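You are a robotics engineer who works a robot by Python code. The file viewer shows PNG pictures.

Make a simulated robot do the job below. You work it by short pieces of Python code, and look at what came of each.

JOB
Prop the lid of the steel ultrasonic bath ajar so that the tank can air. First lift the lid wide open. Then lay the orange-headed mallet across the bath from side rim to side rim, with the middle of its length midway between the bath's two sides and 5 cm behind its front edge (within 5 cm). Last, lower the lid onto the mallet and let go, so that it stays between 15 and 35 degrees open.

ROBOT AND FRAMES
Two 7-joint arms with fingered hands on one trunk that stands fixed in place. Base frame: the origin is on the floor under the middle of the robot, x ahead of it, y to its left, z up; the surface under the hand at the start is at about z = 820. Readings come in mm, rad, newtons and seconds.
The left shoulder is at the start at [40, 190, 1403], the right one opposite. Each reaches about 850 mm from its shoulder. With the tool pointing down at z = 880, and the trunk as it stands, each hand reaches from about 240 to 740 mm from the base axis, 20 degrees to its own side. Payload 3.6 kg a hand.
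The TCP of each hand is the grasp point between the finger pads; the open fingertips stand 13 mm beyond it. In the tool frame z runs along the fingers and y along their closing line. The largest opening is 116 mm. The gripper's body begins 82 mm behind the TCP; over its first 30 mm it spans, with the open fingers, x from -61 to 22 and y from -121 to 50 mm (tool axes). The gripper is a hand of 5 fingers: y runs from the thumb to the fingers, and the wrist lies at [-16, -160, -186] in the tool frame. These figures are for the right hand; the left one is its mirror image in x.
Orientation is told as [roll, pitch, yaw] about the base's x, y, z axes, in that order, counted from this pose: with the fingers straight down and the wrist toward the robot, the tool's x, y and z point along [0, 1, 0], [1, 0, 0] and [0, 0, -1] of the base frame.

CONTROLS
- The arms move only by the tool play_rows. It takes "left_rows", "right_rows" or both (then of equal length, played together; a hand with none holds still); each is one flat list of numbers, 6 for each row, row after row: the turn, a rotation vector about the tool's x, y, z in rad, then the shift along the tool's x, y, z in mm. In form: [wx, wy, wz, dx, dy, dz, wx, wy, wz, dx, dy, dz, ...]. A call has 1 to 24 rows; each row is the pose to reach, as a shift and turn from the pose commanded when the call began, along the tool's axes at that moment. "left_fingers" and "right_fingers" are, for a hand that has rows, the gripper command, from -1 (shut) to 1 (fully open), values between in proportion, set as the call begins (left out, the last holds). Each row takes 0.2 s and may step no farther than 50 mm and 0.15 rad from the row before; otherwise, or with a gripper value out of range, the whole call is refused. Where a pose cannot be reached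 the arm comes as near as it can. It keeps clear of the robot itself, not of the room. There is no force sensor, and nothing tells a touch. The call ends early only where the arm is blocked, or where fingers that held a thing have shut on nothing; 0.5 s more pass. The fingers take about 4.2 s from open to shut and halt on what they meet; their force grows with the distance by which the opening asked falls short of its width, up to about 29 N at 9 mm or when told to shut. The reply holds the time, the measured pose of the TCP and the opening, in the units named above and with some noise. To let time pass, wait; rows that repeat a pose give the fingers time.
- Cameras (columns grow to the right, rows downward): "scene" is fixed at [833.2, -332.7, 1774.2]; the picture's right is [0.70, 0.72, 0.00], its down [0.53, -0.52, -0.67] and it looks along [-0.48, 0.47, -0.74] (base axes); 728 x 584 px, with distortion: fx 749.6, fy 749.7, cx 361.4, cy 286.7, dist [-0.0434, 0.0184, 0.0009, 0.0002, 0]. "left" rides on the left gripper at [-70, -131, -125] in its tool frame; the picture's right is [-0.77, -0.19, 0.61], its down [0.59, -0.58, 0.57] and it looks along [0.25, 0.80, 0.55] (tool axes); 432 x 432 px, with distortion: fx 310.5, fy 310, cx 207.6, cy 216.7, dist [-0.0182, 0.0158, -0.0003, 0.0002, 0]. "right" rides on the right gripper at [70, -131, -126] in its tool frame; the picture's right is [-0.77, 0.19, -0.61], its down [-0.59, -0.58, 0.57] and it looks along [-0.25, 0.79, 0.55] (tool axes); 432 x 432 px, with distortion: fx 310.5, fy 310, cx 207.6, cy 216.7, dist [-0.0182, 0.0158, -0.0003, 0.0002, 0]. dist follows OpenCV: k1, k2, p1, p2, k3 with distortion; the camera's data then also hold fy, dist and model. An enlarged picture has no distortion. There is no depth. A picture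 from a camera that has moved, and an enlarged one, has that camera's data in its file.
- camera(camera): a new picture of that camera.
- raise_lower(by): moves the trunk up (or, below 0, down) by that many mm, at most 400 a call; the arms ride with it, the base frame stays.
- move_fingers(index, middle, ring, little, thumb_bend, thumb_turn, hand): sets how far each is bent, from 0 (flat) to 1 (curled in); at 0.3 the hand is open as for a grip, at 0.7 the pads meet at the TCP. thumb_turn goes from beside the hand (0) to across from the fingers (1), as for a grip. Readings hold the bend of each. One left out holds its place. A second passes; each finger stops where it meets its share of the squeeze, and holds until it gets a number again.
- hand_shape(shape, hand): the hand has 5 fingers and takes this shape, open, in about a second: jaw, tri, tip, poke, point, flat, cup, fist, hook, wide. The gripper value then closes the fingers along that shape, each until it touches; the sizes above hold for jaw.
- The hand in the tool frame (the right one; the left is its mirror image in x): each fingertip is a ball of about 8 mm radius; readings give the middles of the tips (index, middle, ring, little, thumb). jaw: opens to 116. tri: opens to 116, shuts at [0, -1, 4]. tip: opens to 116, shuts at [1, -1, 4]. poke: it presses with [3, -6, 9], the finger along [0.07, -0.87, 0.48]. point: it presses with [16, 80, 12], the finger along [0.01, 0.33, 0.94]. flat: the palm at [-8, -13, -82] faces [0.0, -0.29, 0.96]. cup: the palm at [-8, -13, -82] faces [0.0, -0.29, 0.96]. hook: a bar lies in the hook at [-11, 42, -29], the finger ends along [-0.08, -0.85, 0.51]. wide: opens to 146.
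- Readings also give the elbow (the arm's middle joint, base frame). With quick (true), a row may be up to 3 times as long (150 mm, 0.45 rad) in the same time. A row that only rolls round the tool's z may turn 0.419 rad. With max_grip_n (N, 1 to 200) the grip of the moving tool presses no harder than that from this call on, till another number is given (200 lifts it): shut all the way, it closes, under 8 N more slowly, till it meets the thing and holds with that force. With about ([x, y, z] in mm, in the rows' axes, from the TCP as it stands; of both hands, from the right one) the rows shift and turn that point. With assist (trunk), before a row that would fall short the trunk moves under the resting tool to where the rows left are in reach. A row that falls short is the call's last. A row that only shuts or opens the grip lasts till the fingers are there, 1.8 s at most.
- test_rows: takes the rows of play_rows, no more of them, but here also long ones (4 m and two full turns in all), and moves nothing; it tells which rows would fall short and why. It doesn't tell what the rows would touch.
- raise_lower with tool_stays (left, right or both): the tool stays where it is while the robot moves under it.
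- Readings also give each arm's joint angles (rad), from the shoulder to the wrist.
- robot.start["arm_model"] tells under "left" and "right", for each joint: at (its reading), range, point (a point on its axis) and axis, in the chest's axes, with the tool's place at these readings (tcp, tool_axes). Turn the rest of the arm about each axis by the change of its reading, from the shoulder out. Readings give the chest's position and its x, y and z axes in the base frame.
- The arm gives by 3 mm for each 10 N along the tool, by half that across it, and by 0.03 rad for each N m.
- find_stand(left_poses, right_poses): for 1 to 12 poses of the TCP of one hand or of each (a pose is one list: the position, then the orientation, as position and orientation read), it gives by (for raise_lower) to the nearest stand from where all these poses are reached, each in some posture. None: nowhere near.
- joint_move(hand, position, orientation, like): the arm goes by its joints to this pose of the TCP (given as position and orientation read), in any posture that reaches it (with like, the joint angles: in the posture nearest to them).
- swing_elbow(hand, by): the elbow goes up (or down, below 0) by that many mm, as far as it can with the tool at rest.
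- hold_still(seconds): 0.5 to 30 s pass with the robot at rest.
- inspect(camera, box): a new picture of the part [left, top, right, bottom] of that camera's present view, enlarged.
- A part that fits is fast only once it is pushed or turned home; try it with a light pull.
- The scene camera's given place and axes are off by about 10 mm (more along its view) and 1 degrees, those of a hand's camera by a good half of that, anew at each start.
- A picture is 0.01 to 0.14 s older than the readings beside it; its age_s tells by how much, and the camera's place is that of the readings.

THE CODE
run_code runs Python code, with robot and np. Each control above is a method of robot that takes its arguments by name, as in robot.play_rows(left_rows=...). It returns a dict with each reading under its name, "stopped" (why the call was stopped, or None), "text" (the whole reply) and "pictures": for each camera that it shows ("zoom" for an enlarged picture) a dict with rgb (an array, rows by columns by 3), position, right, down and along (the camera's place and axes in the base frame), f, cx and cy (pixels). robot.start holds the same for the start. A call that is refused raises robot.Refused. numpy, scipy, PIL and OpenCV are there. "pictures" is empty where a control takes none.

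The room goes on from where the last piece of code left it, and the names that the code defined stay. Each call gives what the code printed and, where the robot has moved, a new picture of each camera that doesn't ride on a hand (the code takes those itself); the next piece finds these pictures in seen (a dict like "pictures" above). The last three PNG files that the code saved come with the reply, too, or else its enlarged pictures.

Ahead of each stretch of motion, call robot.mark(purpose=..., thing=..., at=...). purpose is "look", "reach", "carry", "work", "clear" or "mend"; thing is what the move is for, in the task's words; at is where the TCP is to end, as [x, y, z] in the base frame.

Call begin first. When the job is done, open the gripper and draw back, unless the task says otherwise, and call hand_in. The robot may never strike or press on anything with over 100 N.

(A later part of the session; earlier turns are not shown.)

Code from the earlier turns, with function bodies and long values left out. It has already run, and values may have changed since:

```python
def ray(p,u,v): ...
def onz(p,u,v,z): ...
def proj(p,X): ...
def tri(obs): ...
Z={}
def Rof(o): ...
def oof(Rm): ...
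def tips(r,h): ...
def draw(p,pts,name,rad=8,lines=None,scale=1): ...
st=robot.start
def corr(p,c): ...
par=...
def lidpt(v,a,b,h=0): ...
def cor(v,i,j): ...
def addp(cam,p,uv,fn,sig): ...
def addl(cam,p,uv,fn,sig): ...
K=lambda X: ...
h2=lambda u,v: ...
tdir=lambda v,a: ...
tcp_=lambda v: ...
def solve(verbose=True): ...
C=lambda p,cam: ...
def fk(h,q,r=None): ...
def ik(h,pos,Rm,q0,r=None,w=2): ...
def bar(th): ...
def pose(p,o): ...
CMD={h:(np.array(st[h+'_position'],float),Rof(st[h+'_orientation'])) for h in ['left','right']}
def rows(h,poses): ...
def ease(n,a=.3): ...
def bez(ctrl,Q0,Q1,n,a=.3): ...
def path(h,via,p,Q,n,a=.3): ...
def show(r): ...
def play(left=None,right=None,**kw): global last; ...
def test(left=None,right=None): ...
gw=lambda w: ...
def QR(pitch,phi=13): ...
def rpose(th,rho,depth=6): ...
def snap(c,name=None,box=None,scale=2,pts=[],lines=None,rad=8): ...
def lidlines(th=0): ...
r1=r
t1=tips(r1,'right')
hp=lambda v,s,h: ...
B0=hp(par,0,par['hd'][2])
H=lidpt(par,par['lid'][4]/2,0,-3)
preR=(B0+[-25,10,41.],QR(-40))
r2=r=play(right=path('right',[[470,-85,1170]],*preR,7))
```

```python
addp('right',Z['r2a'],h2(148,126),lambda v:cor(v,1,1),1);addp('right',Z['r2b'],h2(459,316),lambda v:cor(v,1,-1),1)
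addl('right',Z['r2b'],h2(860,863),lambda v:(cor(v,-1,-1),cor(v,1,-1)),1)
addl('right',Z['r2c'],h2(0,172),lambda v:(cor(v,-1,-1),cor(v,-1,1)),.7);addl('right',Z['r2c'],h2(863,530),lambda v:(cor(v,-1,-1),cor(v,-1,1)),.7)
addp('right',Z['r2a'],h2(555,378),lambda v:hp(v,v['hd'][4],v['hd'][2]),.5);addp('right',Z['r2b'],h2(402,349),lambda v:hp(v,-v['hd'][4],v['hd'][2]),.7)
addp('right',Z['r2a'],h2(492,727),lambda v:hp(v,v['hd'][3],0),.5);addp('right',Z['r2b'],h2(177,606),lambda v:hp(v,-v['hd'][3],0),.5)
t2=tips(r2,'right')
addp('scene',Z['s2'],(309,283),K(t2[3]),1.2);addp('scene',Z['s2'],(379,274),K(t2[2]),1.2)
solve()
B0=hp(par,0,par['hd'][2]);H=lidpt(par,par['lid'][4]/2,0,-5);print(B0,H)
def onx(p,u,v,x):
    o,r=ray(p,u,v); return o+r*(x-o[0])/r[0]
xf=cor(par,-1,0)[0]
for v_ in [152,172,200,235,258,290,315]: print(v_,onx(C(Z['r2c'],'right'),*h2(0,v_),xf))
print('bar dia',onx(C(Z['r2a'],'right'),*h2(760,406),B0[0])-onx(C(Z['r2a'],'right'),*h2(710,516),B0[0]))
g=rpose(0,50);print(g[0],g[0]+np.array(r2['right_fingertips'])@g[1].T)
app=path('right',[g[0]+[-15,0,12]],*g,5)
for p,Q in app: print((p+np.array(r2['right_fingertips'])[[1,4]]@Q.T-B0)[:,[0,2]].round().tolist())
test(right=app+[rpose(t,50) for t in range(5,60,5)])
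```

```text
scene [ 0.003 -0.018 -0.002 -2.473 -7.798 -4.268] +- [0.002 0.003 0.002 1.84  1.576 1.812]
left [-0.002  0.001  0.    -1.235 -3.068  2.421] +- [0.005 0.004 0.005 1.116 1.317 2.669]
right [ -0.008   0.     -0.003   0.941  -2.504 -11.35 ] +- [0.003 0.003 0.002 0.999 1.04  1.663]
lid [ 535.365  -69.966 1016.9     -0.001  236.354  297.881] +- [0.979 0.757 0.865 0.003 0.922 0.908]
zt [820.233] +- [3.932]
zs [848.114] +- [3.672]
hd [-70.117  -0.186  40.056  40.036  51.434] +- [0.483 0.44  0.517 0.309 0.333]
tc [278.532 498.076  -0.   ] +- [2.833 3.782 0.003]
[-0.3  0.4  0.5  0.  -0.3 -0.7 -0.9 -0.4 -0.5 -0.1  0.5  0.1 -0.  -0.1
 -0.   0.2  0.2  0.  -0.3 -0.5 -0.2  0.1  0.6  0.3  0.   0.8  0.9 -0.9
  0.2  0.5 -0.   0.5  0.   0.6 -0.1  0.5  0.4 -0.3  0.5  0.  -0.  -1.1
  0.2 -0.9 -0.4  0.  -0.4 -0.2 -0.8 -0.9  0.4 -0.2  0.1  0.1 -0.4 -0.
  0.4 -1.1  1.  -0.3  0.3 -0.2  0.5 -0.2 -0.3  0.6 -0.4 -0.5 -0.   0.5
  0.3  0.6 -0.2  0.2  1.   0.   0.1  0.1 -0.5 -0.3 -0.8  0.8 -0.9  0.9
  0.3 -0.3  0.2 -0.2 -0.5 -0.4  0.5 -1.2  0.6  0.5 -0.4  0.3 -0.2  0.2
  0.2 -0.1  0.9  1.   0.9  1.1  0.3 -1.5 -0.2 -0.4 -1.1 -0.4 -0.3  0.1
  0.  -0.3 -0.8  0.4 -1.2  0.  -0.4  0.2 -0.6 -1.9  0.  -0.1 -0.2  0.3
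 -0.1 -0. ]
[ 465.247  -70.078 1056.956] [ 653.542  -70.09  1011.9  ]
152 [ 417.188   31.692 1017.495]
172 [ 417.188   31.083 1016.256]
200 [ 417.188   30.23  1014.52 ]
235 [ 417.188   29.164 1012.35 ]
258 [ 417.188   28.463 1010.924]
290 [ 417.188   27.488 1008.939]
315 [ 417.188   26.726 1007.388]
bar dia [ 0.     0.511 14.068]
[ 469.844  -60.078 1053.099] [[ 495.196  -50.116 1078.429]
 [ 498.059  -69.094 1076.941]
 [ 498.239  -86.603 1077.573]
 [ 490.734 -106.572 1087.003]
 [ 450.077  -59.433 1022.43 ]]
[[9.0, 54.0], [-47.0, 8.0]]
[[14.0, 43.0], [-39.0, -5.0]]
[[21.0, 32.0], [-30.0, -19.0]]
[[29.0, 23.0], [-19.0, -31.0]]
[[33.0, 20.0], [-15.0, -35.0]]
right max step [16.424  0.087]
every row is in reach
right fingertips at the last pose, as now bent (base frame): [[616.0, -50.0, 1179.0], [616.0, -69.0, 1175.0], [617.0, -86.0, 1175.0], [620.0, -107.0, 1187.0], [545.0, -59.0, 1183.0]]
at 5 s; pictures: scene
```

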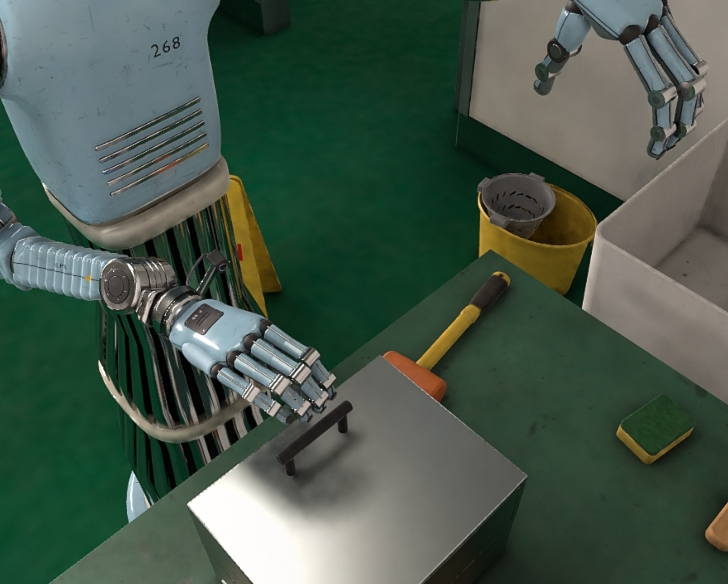

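```python
g=rpose(0,50,5)
app=path('right',[g[0]+[-22,0,19]],*g,6)
tp=np.array([[-10,25,4],[0,-25,4.]])
for p,Q in app: print(np.linalg.norm((p+tp@Q.T-B0)[:,[0,2]],axis=1).round(),(p+tp@Q.T)[1,2])
robot.mark(purpose='reach',thing='lid of the steel ultrasonic bath',at=[float(a) for a in g[0]])
r=play(right=app,right_fingers=gw(34))
if np.linalg.norm(np.array(r['right_position'])-g[0])<4:
    r=play(right=[g],right_fingers=-1,max_grip_n=20)
r3=r
snap('right','r3',box=[110,170,310,370],pts=tips(r,'right'),lines=lidlines());snap('scene','s3',box=[230,350,390,510],scale=1);
```

```text
[48. 44.] 1074.08567193212
[39. 37.] 1064.042737760547
[31. 29.] 1052.6435541131598
[26. 25.] 1042.2690717437888
[26. 25.] 1034.5363024370436
[27. 27.] 1032.0858752724605
right max step [12.484  0.042]
t 6.8 stopped None
left [ 547.9  241.9 1371.1] [0.0, 0.001, 0.0] err [0.5 0.8 0.6] [-0.002  0.     0.   ] w 116.0 [0.3, 0.3, 0.3, 0.3, 0.3, 0.98] 
   q [0.99, 1.073, -0.237, 1.946, 0.984, -1.703, 0.696] elbow [244.1, 421.3, 1366.2] 
   tips [[-8.2, 66.2, 4.6], [10.4, 66.2, 5.4], [27.6, 66.1, -0.4], [44.5, 66.2, -19.8], [0.1, -67.1, 4.3]]
right [ 467.7  -58.6 1053.9] [0.231, -0.874, 0.0] err [-1.4  1.5  0.2] [ 0.003 -0.001  0.003] w 33.2 [0.58, 0.58, 0.58, 0.58, 0.59, 1.0] 
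   q [-0.161, 0.318, -0.606, 1.82, -1.871, -0.497, 2.168] elbow [-6.6, -273.4, 1094.7] 
   tips [[8.9, 24.2, 4.5], [-10.4, 24.9, 3.8], [-26.7, 26.1, 0.3], [-44.1, 27.8, -16.0], [0.3, -25.7, 3.5]]
right max step [0. 0.]
t 9.1 stopped None
left [ 549.   242.8 1370. ] [0.0, 0.003, 0.0] err [ 1.6  1.7 -0.5] [-0.002  0.002  0.   ] w 116.0 [0.3, 0.3, 0.3, 0.3, 0.3, 0.98] 
   q [0.99, 1.073, -0.237, 1.944, 0.984, -1.703, 0.696] elbow [244.1, 421.3, 1366.2] 
   tips [[-8.2, 66.2, 4.6], [10.4, 66.2, 5.4], [27.6, 66.1, -0.4], [44.5, 66.2, -19.8], [0.1, -67.1, 4.3]]
right [ 472.6  -58.6 1051.1] [0.221, -0.872, 0.004] err [ 3.5  1.5 -2.6] [-0.004  0.001 -0.001] w 5.9 [0.71, 0.72, 0.72, 0.7, 0.65, 1.0] 
   q [-0.154, 0.316, -0.606, 1.81, -1.871, -0.496, 2.166] elbow [-8.5, -272.4, 1092.4] 
   tips [[8.6, 3.0, 5.1], [-10.6, 0.4, 3.1], [-27.2, 2.1, 0.1], [-43.9, 12.4, -16.4], [0.9, -9.2, 2.0]]
at 9 s; pictures: scene, r3.png, s3.png
```

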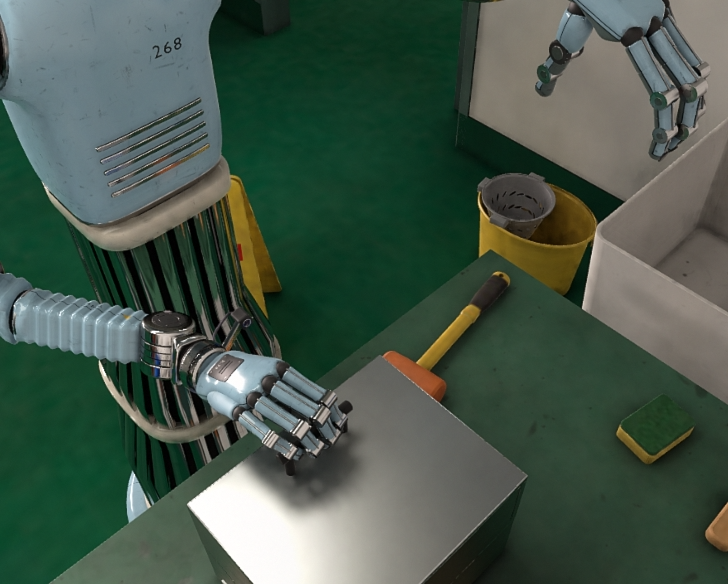

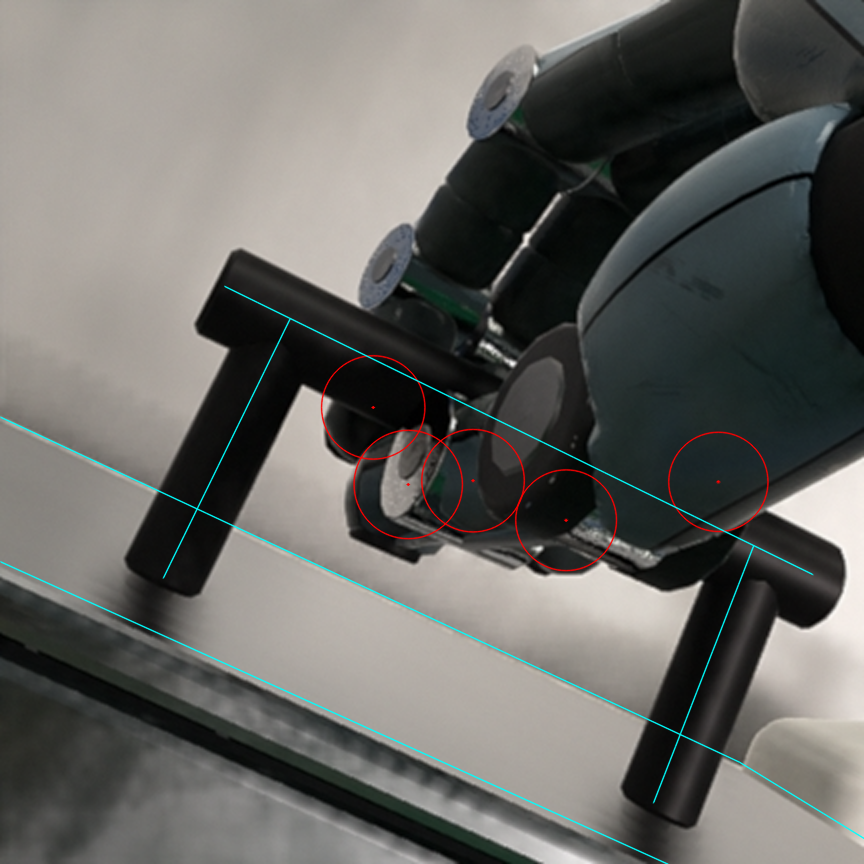

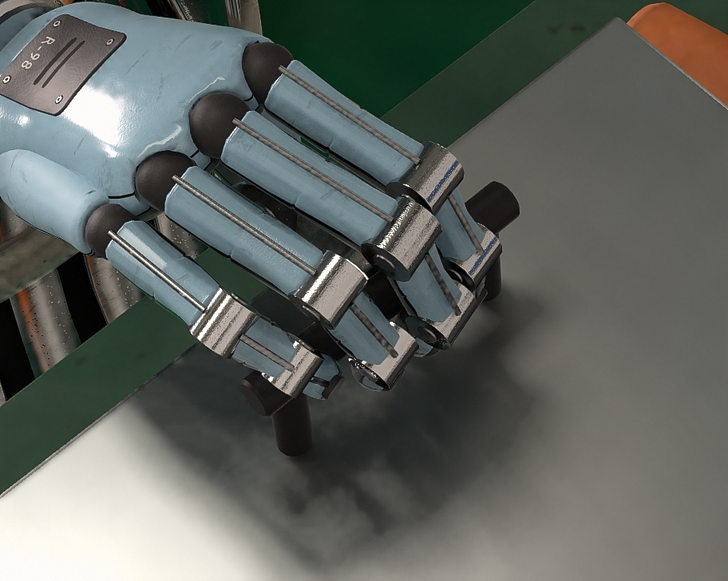

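```python
pr=np.array(r3['right_position']);Qr=Rof(r3['right_orientation'])
print('bar in tool',Qr.T@(B0+[0,10,0]-pr))
def ontool(p,u,v,x,pr,Qr):
    o,r=ray(p,u,v);o=Qr.T@(o-pr);r=Qr.T@r;return o+r*(x-o[0])/r[0]
c=C(Z['r3'],'right')
J={}
for nm,uv,x in [('IP',(412,457),11),('MCP',(527,415),16.6),('DIP',(384,265),17.7),('PIP',(502,92),19)]:
    J[nm]=ontool(c,*h2(*uv),x,pr,Qr);print(nm,J[nm])
o,rr=ray(c,*h2(216,287));print('bar end',o+rr*(B0[1]+51.4-o[1])/rr[1]);o,rr=ray(c,*h2(826,585));print('bar end',o+rr*(B0[1]-51.4-o[1])/rr[1])
for rho in [50,60,70,75,80,85]:
    p,Q=rpose(0,rho,10)
    print(rho,[(p+Q@np.r_[0,J[k][1:]]-cor(par,-1,0))[[0,2]].round().tolist() for k in ['IP','MCP']],(p+Q@[0,-85,-100]-cor(par,-1,0))[[0,2]].round())
```

```text
bar in tool [ 0.648 -0.25  -9.49 ]
IP [ 11.    -22.314 -16.095]
MCP [ 16.6   -40.649 -48.949]
DIP [17.7   23.382 -2.482]
PIP [ 19.     44.894 -28.94 ]
bar end [ 422.193  -18.678 1052.208]
bar end [ 462.847 -121.478 1056.143]
50 [[29.0, 27.0], [-7.0, 33.0]] [-74.  31.]
60 [[32.0, 24.0], [-5.0, 24.0]] [-70.  10.]
70 [[35.0, 21.0], [-1.0, 15.0]] [-63. -10.]
75 [[37.0, 20.0], [1.0, 11.0]] [-58. -19.]
80 [[39.0, 19.0], [4.0, 7.0]] [-53. -28.]
85 [[40.0, 18.0], [7.0, 3.0]] [-46. -37.]
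at 9 s; pictures: none, as the robot has not moved
```

```python
D=9.5
rho=lambda th:np.interp(th,[0,30,92,100],[50,50,69,70])
def arc(t0,t1,n,a=.3): return [rpose(t,rho(t),D) for t in t0+(t1-t0)*ease(n,a)]
test(right=arc(0,60,13)+[rpose(t,rho(t),D) for t in [66,72,78,84,88,90,92,94,96,98]])
txt=robot.test_rows(right_rows=rows('right',arc(0,60,13)))['text']
if txt.startswith('every row'):
    robot.mark(purpose='work',thing='lid of the steel ultrasonic bath',at=[float(a) for a in rpose(92,69,D)[0]])
    r4=r=play(right=arc(0,60,13))
    snap('right','r4',lines=lidlines(60));snap('scene','s4',lines=lidlines(60));
```

```text
right max step [21.58   0.115]
right hand would fall short: row 22, 23 (row 22: the arm is stretched; short by 4.0 mm and 0.017 rad; no clear posture reaches the last pose from here; it does with the tool turned by [0.279, -0.367, -0.244] rad about the base axes; with assist the robot looks for a place from which the rows are in reach)
right fingertips at the last pose, as now bent (base frame): [[720.0, -51.0, 1178.0], [717.0, -69.0, 1177.0], [718.0, -86.0, 1177.0], [733.0, -107.0, 1182.0], [710.0, -58.0, 1185.0]]
right max step [21.58   0.115]
right max step [21.58   0.115]
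t 12.2 stopped None
left [ 548.1  244.1 1371. ] [0.002, 0.001, 0.0] err [0.7 3.  0.5] [0. 0. 0.] w 116.0 [0.3, 0.3, 0.3, 0.3, 0.3, 0.98] 
   q [0.99, 1.073, -0.237, 1.944, 0.984, -1.703, 0.695] elbow [244.7, 423.6, 1366.4] 
   tips [[-8.2, 66.2, 4.6], [10.4, 66.2, 5.4], [27.6, 66.1, -0.4], [44.5, 66.2, -19.8], [0.1, -67.1, 4.3]]
right [ 598.   -58.8 1187.1] [0.232, 0.014, 0.007] err [-0.3  1.3 -0.9] [ 0.005 -0.     0.007] w 3.9 [0.72, 0.72, 0.72, 0.71, 0.64, 1.0] 
   q [0.742, 0.435, -0.372, 1.836, 0.386, -1.499, 0.799] elbow [266.9, -279.7, 1205.2] 
   tips [[8.4, 1.7, 4.6], [-10.2, 0.6, 2.8], [-27.0, 0.0, -0.9], [-44.0, 7.4, -16.3], [-0.1, -8.2, 2.4]]
at 12 s; pictures: scene, r4.png, s4.png
```

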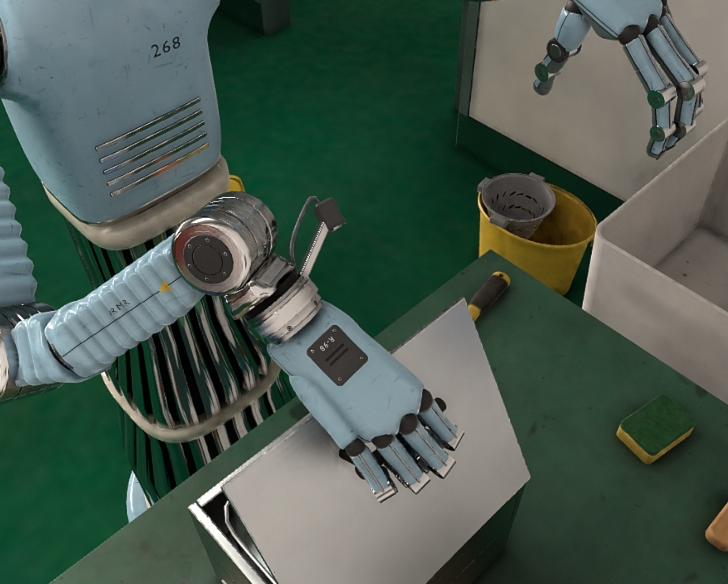

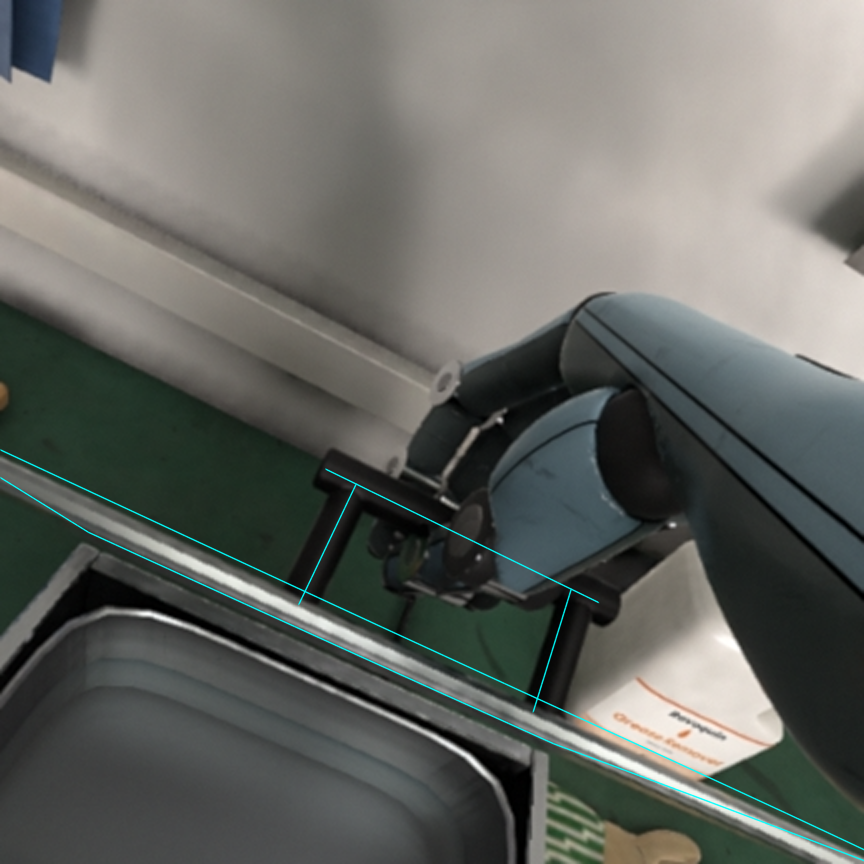

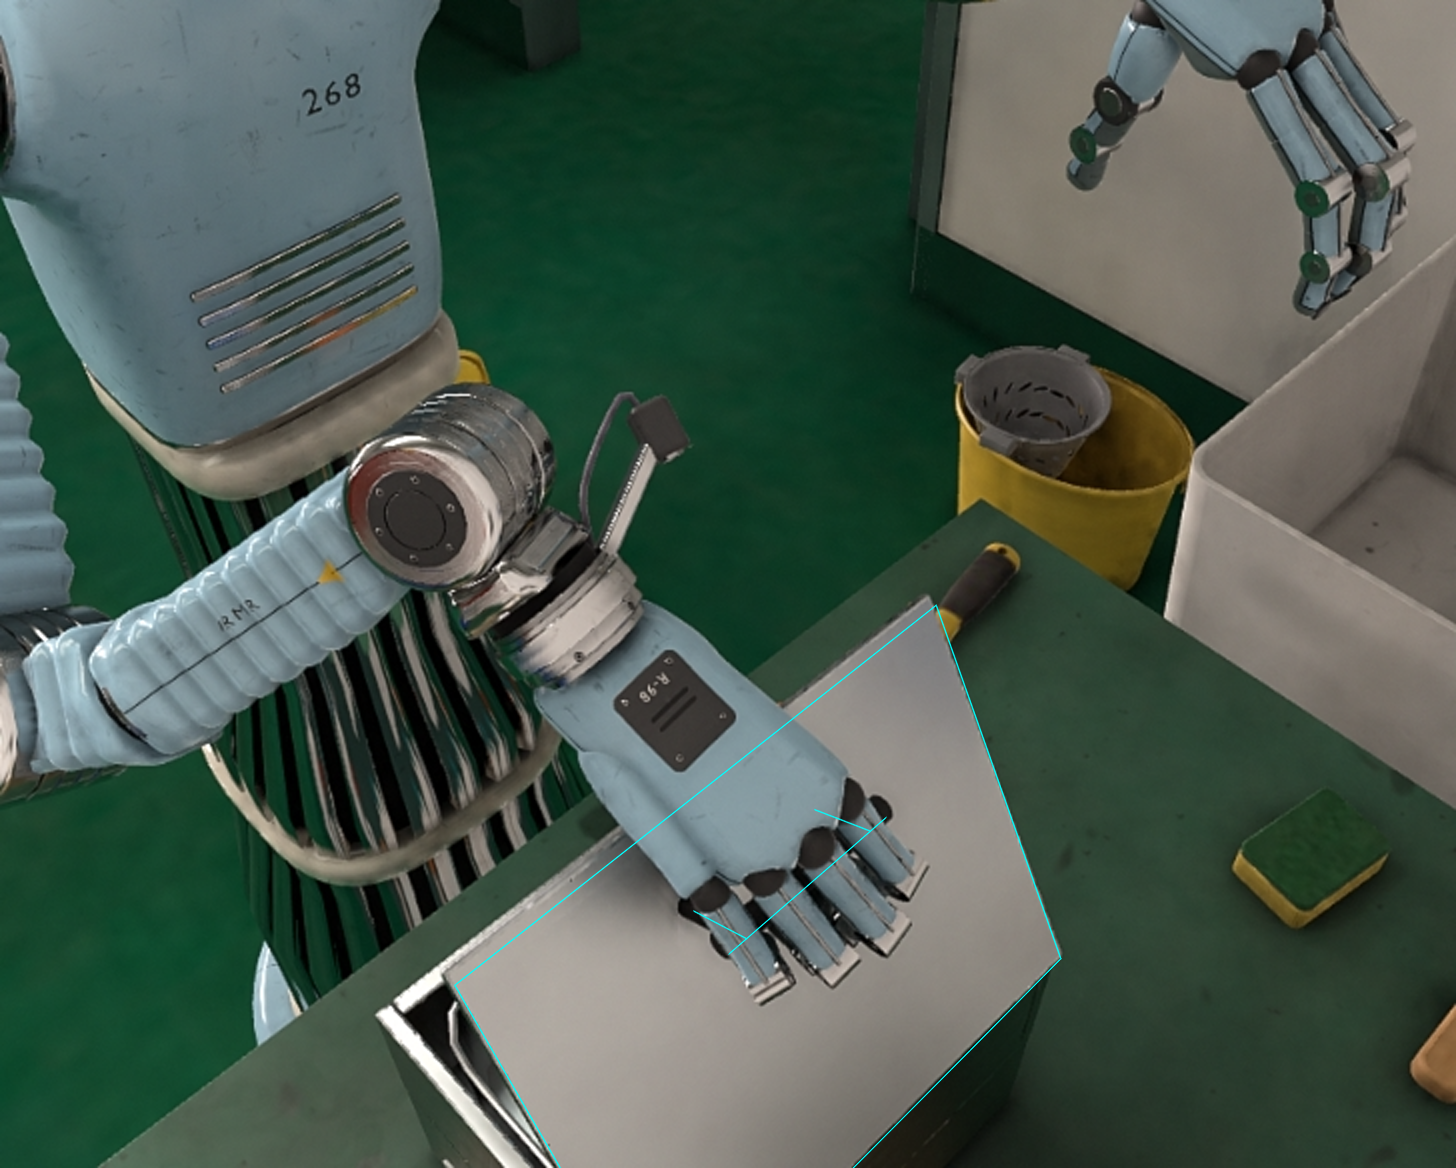

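```python
snap('right','r4a',box=[0,260,140,400]);snap('right','r4b',box=[190,322,300,432])
for t0,t1,n in [(60,80,6),(80,93,6)]:
    r5=r=play(right=arc(t0,t1,n))
    e=np.array(r['right_position'])-CMD['right'][0]
    if r['stopped'] or np.linalg.norm(e)>4.5 or r['right_fingertips'][4][1]<-11.5: print('halt');break
print(r['text'][-600:])
snap('right','r5',lines=lidlines(t1));snap('scene','s5',lines=lidlines(t1));
```

```text
right max step [15.558  0.058]
t 13.9 stopped None
left [ 547.8  244.5 1371. ] [0.002, 0.001, 0.0] err [0.4 3.4 0.5] [0. 0. 0.] w 116.0 [0.3, 0.3, 0.3, 0.3, 0.3, 0.98] 
   q [0.99, 1.075, -0.237, 1.946, 0.984, -1.703, 0.696] elbow [244.0, 426.3, 1367.8] 
   tips [[-8.2, 66.2, 4.6], [10.4, 66.2, 5.4], [27.6, 66.1, -0.4], [44.5, 66.2, -19.8], [0.1, -67.1, 4.3]]
right [ 660.5  -58.7 1194.1] [0.226, 0.261, 0.002] err [-2.3  1.4 -1.9] [-0.001  0.005  0.002] w 3.9 [0.72, 0.72, 0.72, 0.72, 0.64, 1.0] 
   q [1.049, 0.37, -0.33, 1.276, 0.567, -1.518, 0.644] elbow [319.2, -241.2, 1281.0] 
   tips [[8.4, 1.7, 4.6], [-10.2, 0.6, 2.8], [-27.0, 0.0, -0.9], [-44.4, 4.5, -17.2], [-0.1, -8.2, 2.4]]
right max step [10.107  0.037]
t 15.5 stopped None
left [ 548.1  244.4 1370.9] [0.002, 0.0, 0.0] err [0.7 3.3 0.4] [-0.    -0.001  0.   ] w 116.0 [0.3, 0.3, 0.3, 0.3, 0.3, 0.98] 
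   q [0.99, 1.075, -0.237, 1.946, 0.984, -1.703, 0.696] elbow [244.0, 426.3, 1367.8] 
   tips [[-8.2, 66.2, 4.6], [10.4, 66.2, 5.4], [27.6, 66.1, -0.4], [44.5, 66.2, -19.8], [0.1, -67.1, 4.3]]
right [ 703.6  -60.8 1187.3] [0.234, 0.419, 0.003] err [-0.9 -0.7 -1.6] [0.006 0.002 0.   ] w 3.9 [0.72, 0.72, 0.72, 0.73, 0.64, 1.0] 
   q [1.354, 0.276, -0.307, 0.581, 0.648, -1.372, 0.429] elbow [354.0, -184.4, 1365.5] 
   tips [[8.4, 1.7, 4.6], [-10.2, 0.6, 2.8], [-27.0, 0.0, -0.9], [-43.3, 2.3, -17.6], [-0.1, -8.2, 2.4]]
[703.6, -60.8, 1187.3]
right_orientation: [0.234, 0.419, 0.003]
right_width: 3.9
right_shape: jaw
right_bend: [0.72, 0.72, 0.72, 0.73, 0.64, 1.0]
right_fingertips: [[8.4, 1.7, 4.6], [-10.2, 0.6, 2.8], [-27.0, 0.0, -0.9], [-43.3, 2.3, -17.6], [-0.1, -8.2, 2.4]]
right_joint angles: [1.354, 0.276, -0.307, 0.581, 0.648, -1.372, 0.429]
right_elbow: [354.0, -184.4, 1365.5]
right joints allow a turn about the tool's z of: [0.175, -0.349]
trunk travel left (down, up): [-587.0, 175.0]
chest position: [2.9, 0.8, 1394.8]
chest axes: [[1.0, -0.0001, -0.0093], [0.0001, 1.0, -0.0002], [0.0093, 0.0002, 1.0]]
at 15 s; pictures: scene, r4b.png, r5.png, s5.png
```

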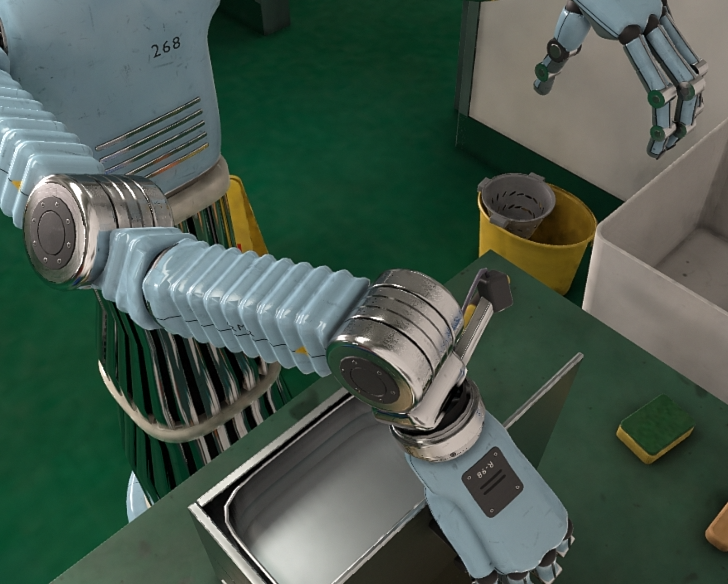

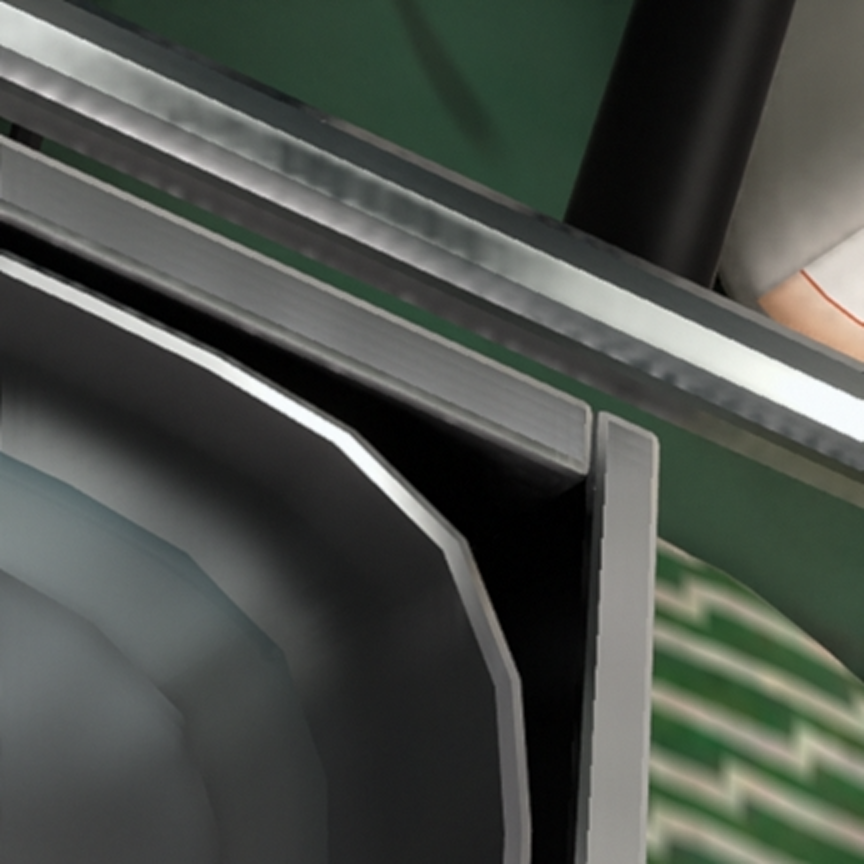

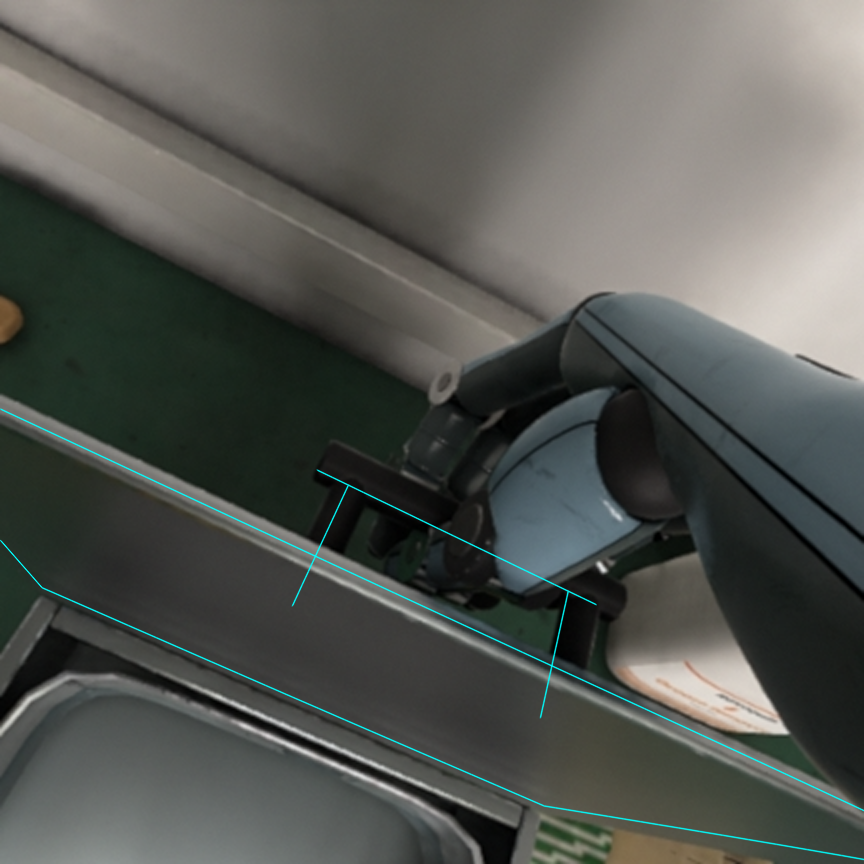

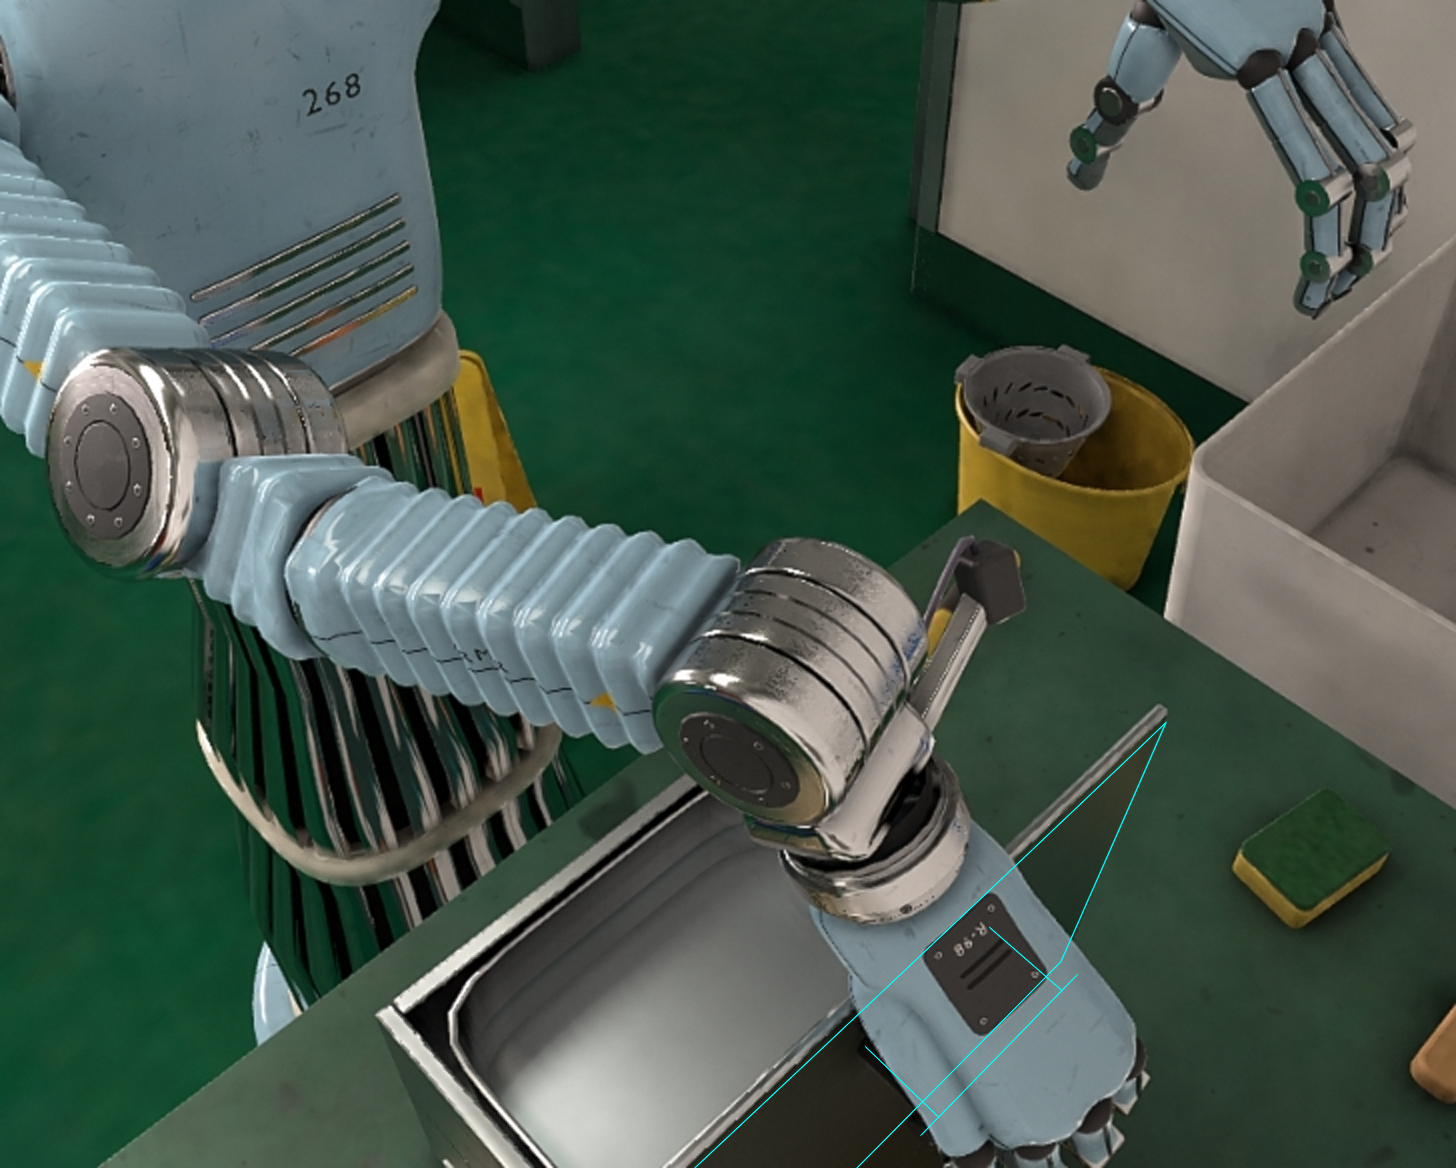

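```python
cp_=C(Z['p'],'scene');cq=C(Z['q'],'scene')
print('shaft',onz(cp_,348,303,844),onz(cp_,600,25,839),onz(cq,240,380,838),onz(cq,468,122,833),'end',onz(cq,488,92,836))
print('head face',onz(cp_,455,482,845),'width',np.linalg.norm(onz(cp_,306,277,844)-onz(cp_,391,328,844)))
cb=C(Z['r4b'],'right')
print('rim',onz(cb,*h2(657,600),1011),onz(cb,*h2(594,600),1011),onz(cb,*h2(530,850),1008))
a=onz(cp_,348,303,844);b=onz(cq,468,122,833);u=(b-a)/np.linalg.norm(b-a);yaw=np.arctan2(-u[0],u[1]);print(yaw,a+33*u)
CMD['left']=(np.array(r5['left_position']),Rof(r5['left_orientation']))
print(robot.test_rows(left_rows=[0.]*6)['text'],tips(r5,'left'))
preL=(np.r_[(a+35*u)[:2],915],Rof([0,0,yaw]))
pa=path('left',[preL[0]+[5,0,170]],*preL,16)
test(left=pa)
```

```text
shaft [386.598 202.195 844.   ] [368.836 313.906 839.   ] [366.204 327.599 838.   ] [346.637 443.1   833.   ] end [344.855 453.085 836.   ]
head face [439.529 182.162 845.   ] width 24.762902184448148
rim [ 627.433 -218.841 1011.   ] [ 623.642 -208.404 1011.   ] [ 590.361 -202.293 1008.   ]
0.16438309582640545 [381.203 234.717 842.515]
every row is in reach
left fingertips at the last pose, as now bent (base frame): [[613.0, 233.0, 1366.0], [613.0, 252.0, 1366.0], [613.0, 270.0, 1371.0], [613.0, 286.0, 1391.0], [480.0, 242.0, 1367.0]] [[ 614.3    236.209 1366.284]
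 [ 614.3    254.811 1365.521]
 [ 614.2    271.999 1371.355]
 [ 614.3    288.86  1390.789]
 [ 481.     244.509 1366.6  ]]
left max step [43.74   0.015]
every row is in reach
left fingertips at the last pose, as now bent (base frame): [[446.0, 235.0, 910.0], [443.0, 253.0, 910.0], [440.0, 271.0, 915.0], [438.0, 287.0, 935.0], [314.0, 222.0, 911.0]]
at 15 s; pictures: scene
```

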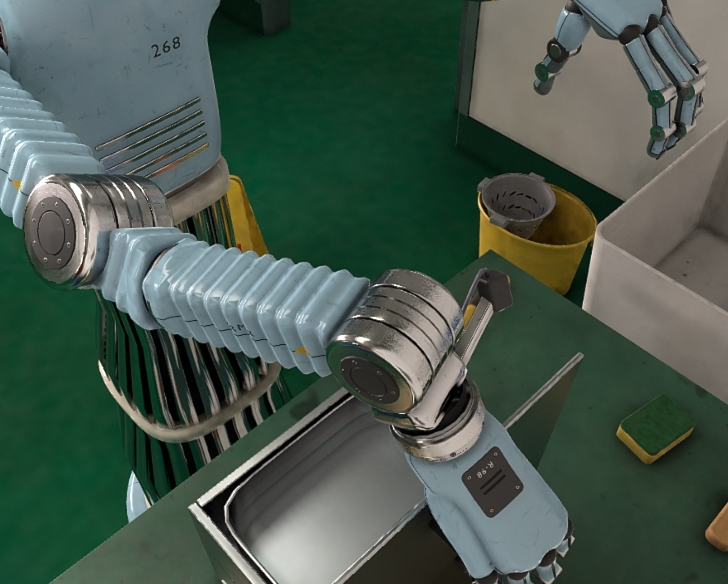

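```python
CMD['left']=(np.array(st['left_position']),Rof(st['left_orientation']))
pa=path('left',[preL[0]+[5,0,170]],*preL,16)
robot.mark(purpose='reach',thing='orange-headed mallet',at=[381,236,839])
r6=r=play(left=pa,left_fingers=gw(56))
snap('left','l6',pts=tips(r,'left'),lines=[(a,b)]+lidlines(0)[:4]);
```

```text
left max step [43.679  0.015]
t 19.1 stopped None
left [380.1 236.  916.7] [-0.002, -0.001, 0.166] err [-0.8 -0.7  1.7] [-0.002 -0.001  0.002] w 56.4 [0.51, 0.51, 0.51, 0.51, 0.51, 1.0] 
   q [-0.164, 0.773, -0.579, 2.073, -0.234, -0.984, 1.147] elbow [-6.8, 400.6, 1160.7] 
   tips [[-8.9, 36.4, 5.2], [10.8, 36.0, 4.1], [27.5, 35.8, 0.1], [44.3, 39.4, -17.3], [0.2, -36.6, 5.0]]
right [ 703.9  -60.9 1187. ] [0.234, 0.417, -0.001] err [-0.6 -0.8 -1.9] [ 0.006  0.    -0.004] w 3.9 [0.72, 0.72, 0.72, 0.73, 0.64, 1.0] 
   q [1.353, 0.276, -0.307, 0.588, 0.646, -1.372, 0.435] elbow [351.7, -185.8, 1361.6] 
   tips [[8.4, 1.7, 4.6], [-10.5, 0.9, 3.3], [-27.0, 0.0, -0.9], [-43.3, 2.3, -17.6], [-0.5, -7.7, 1.4]]
at 19 s; pictures: scene, l6.png
```

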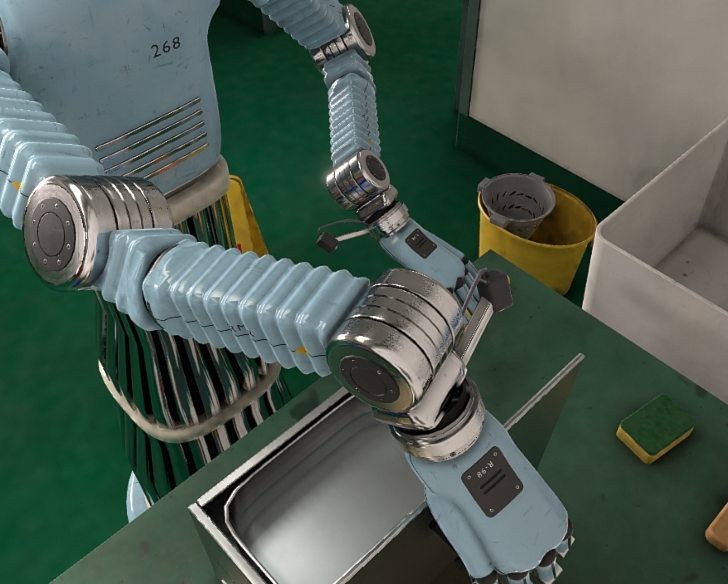

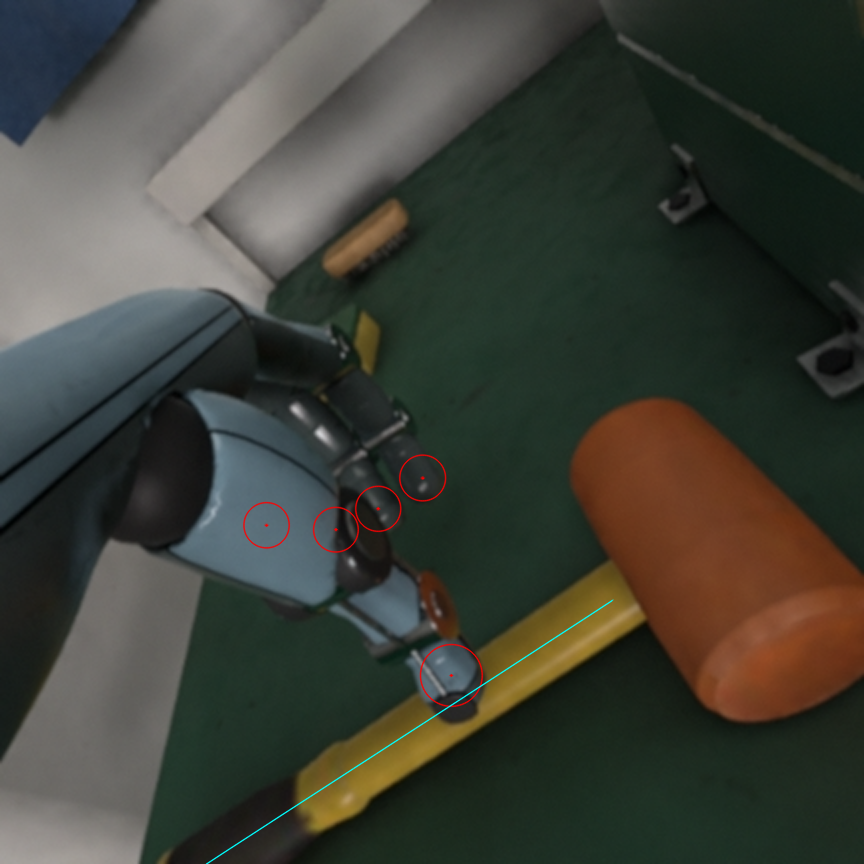

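```python
snap('left','l6a',box=[252,190,432,370]);snap('left','l6b',box=[60,272,220,432]);snap('left','l6c',box=[150,80,330,260]);
```

```text
at 19 s; pictures: l6a.png, l6b.png, l6c.png
```

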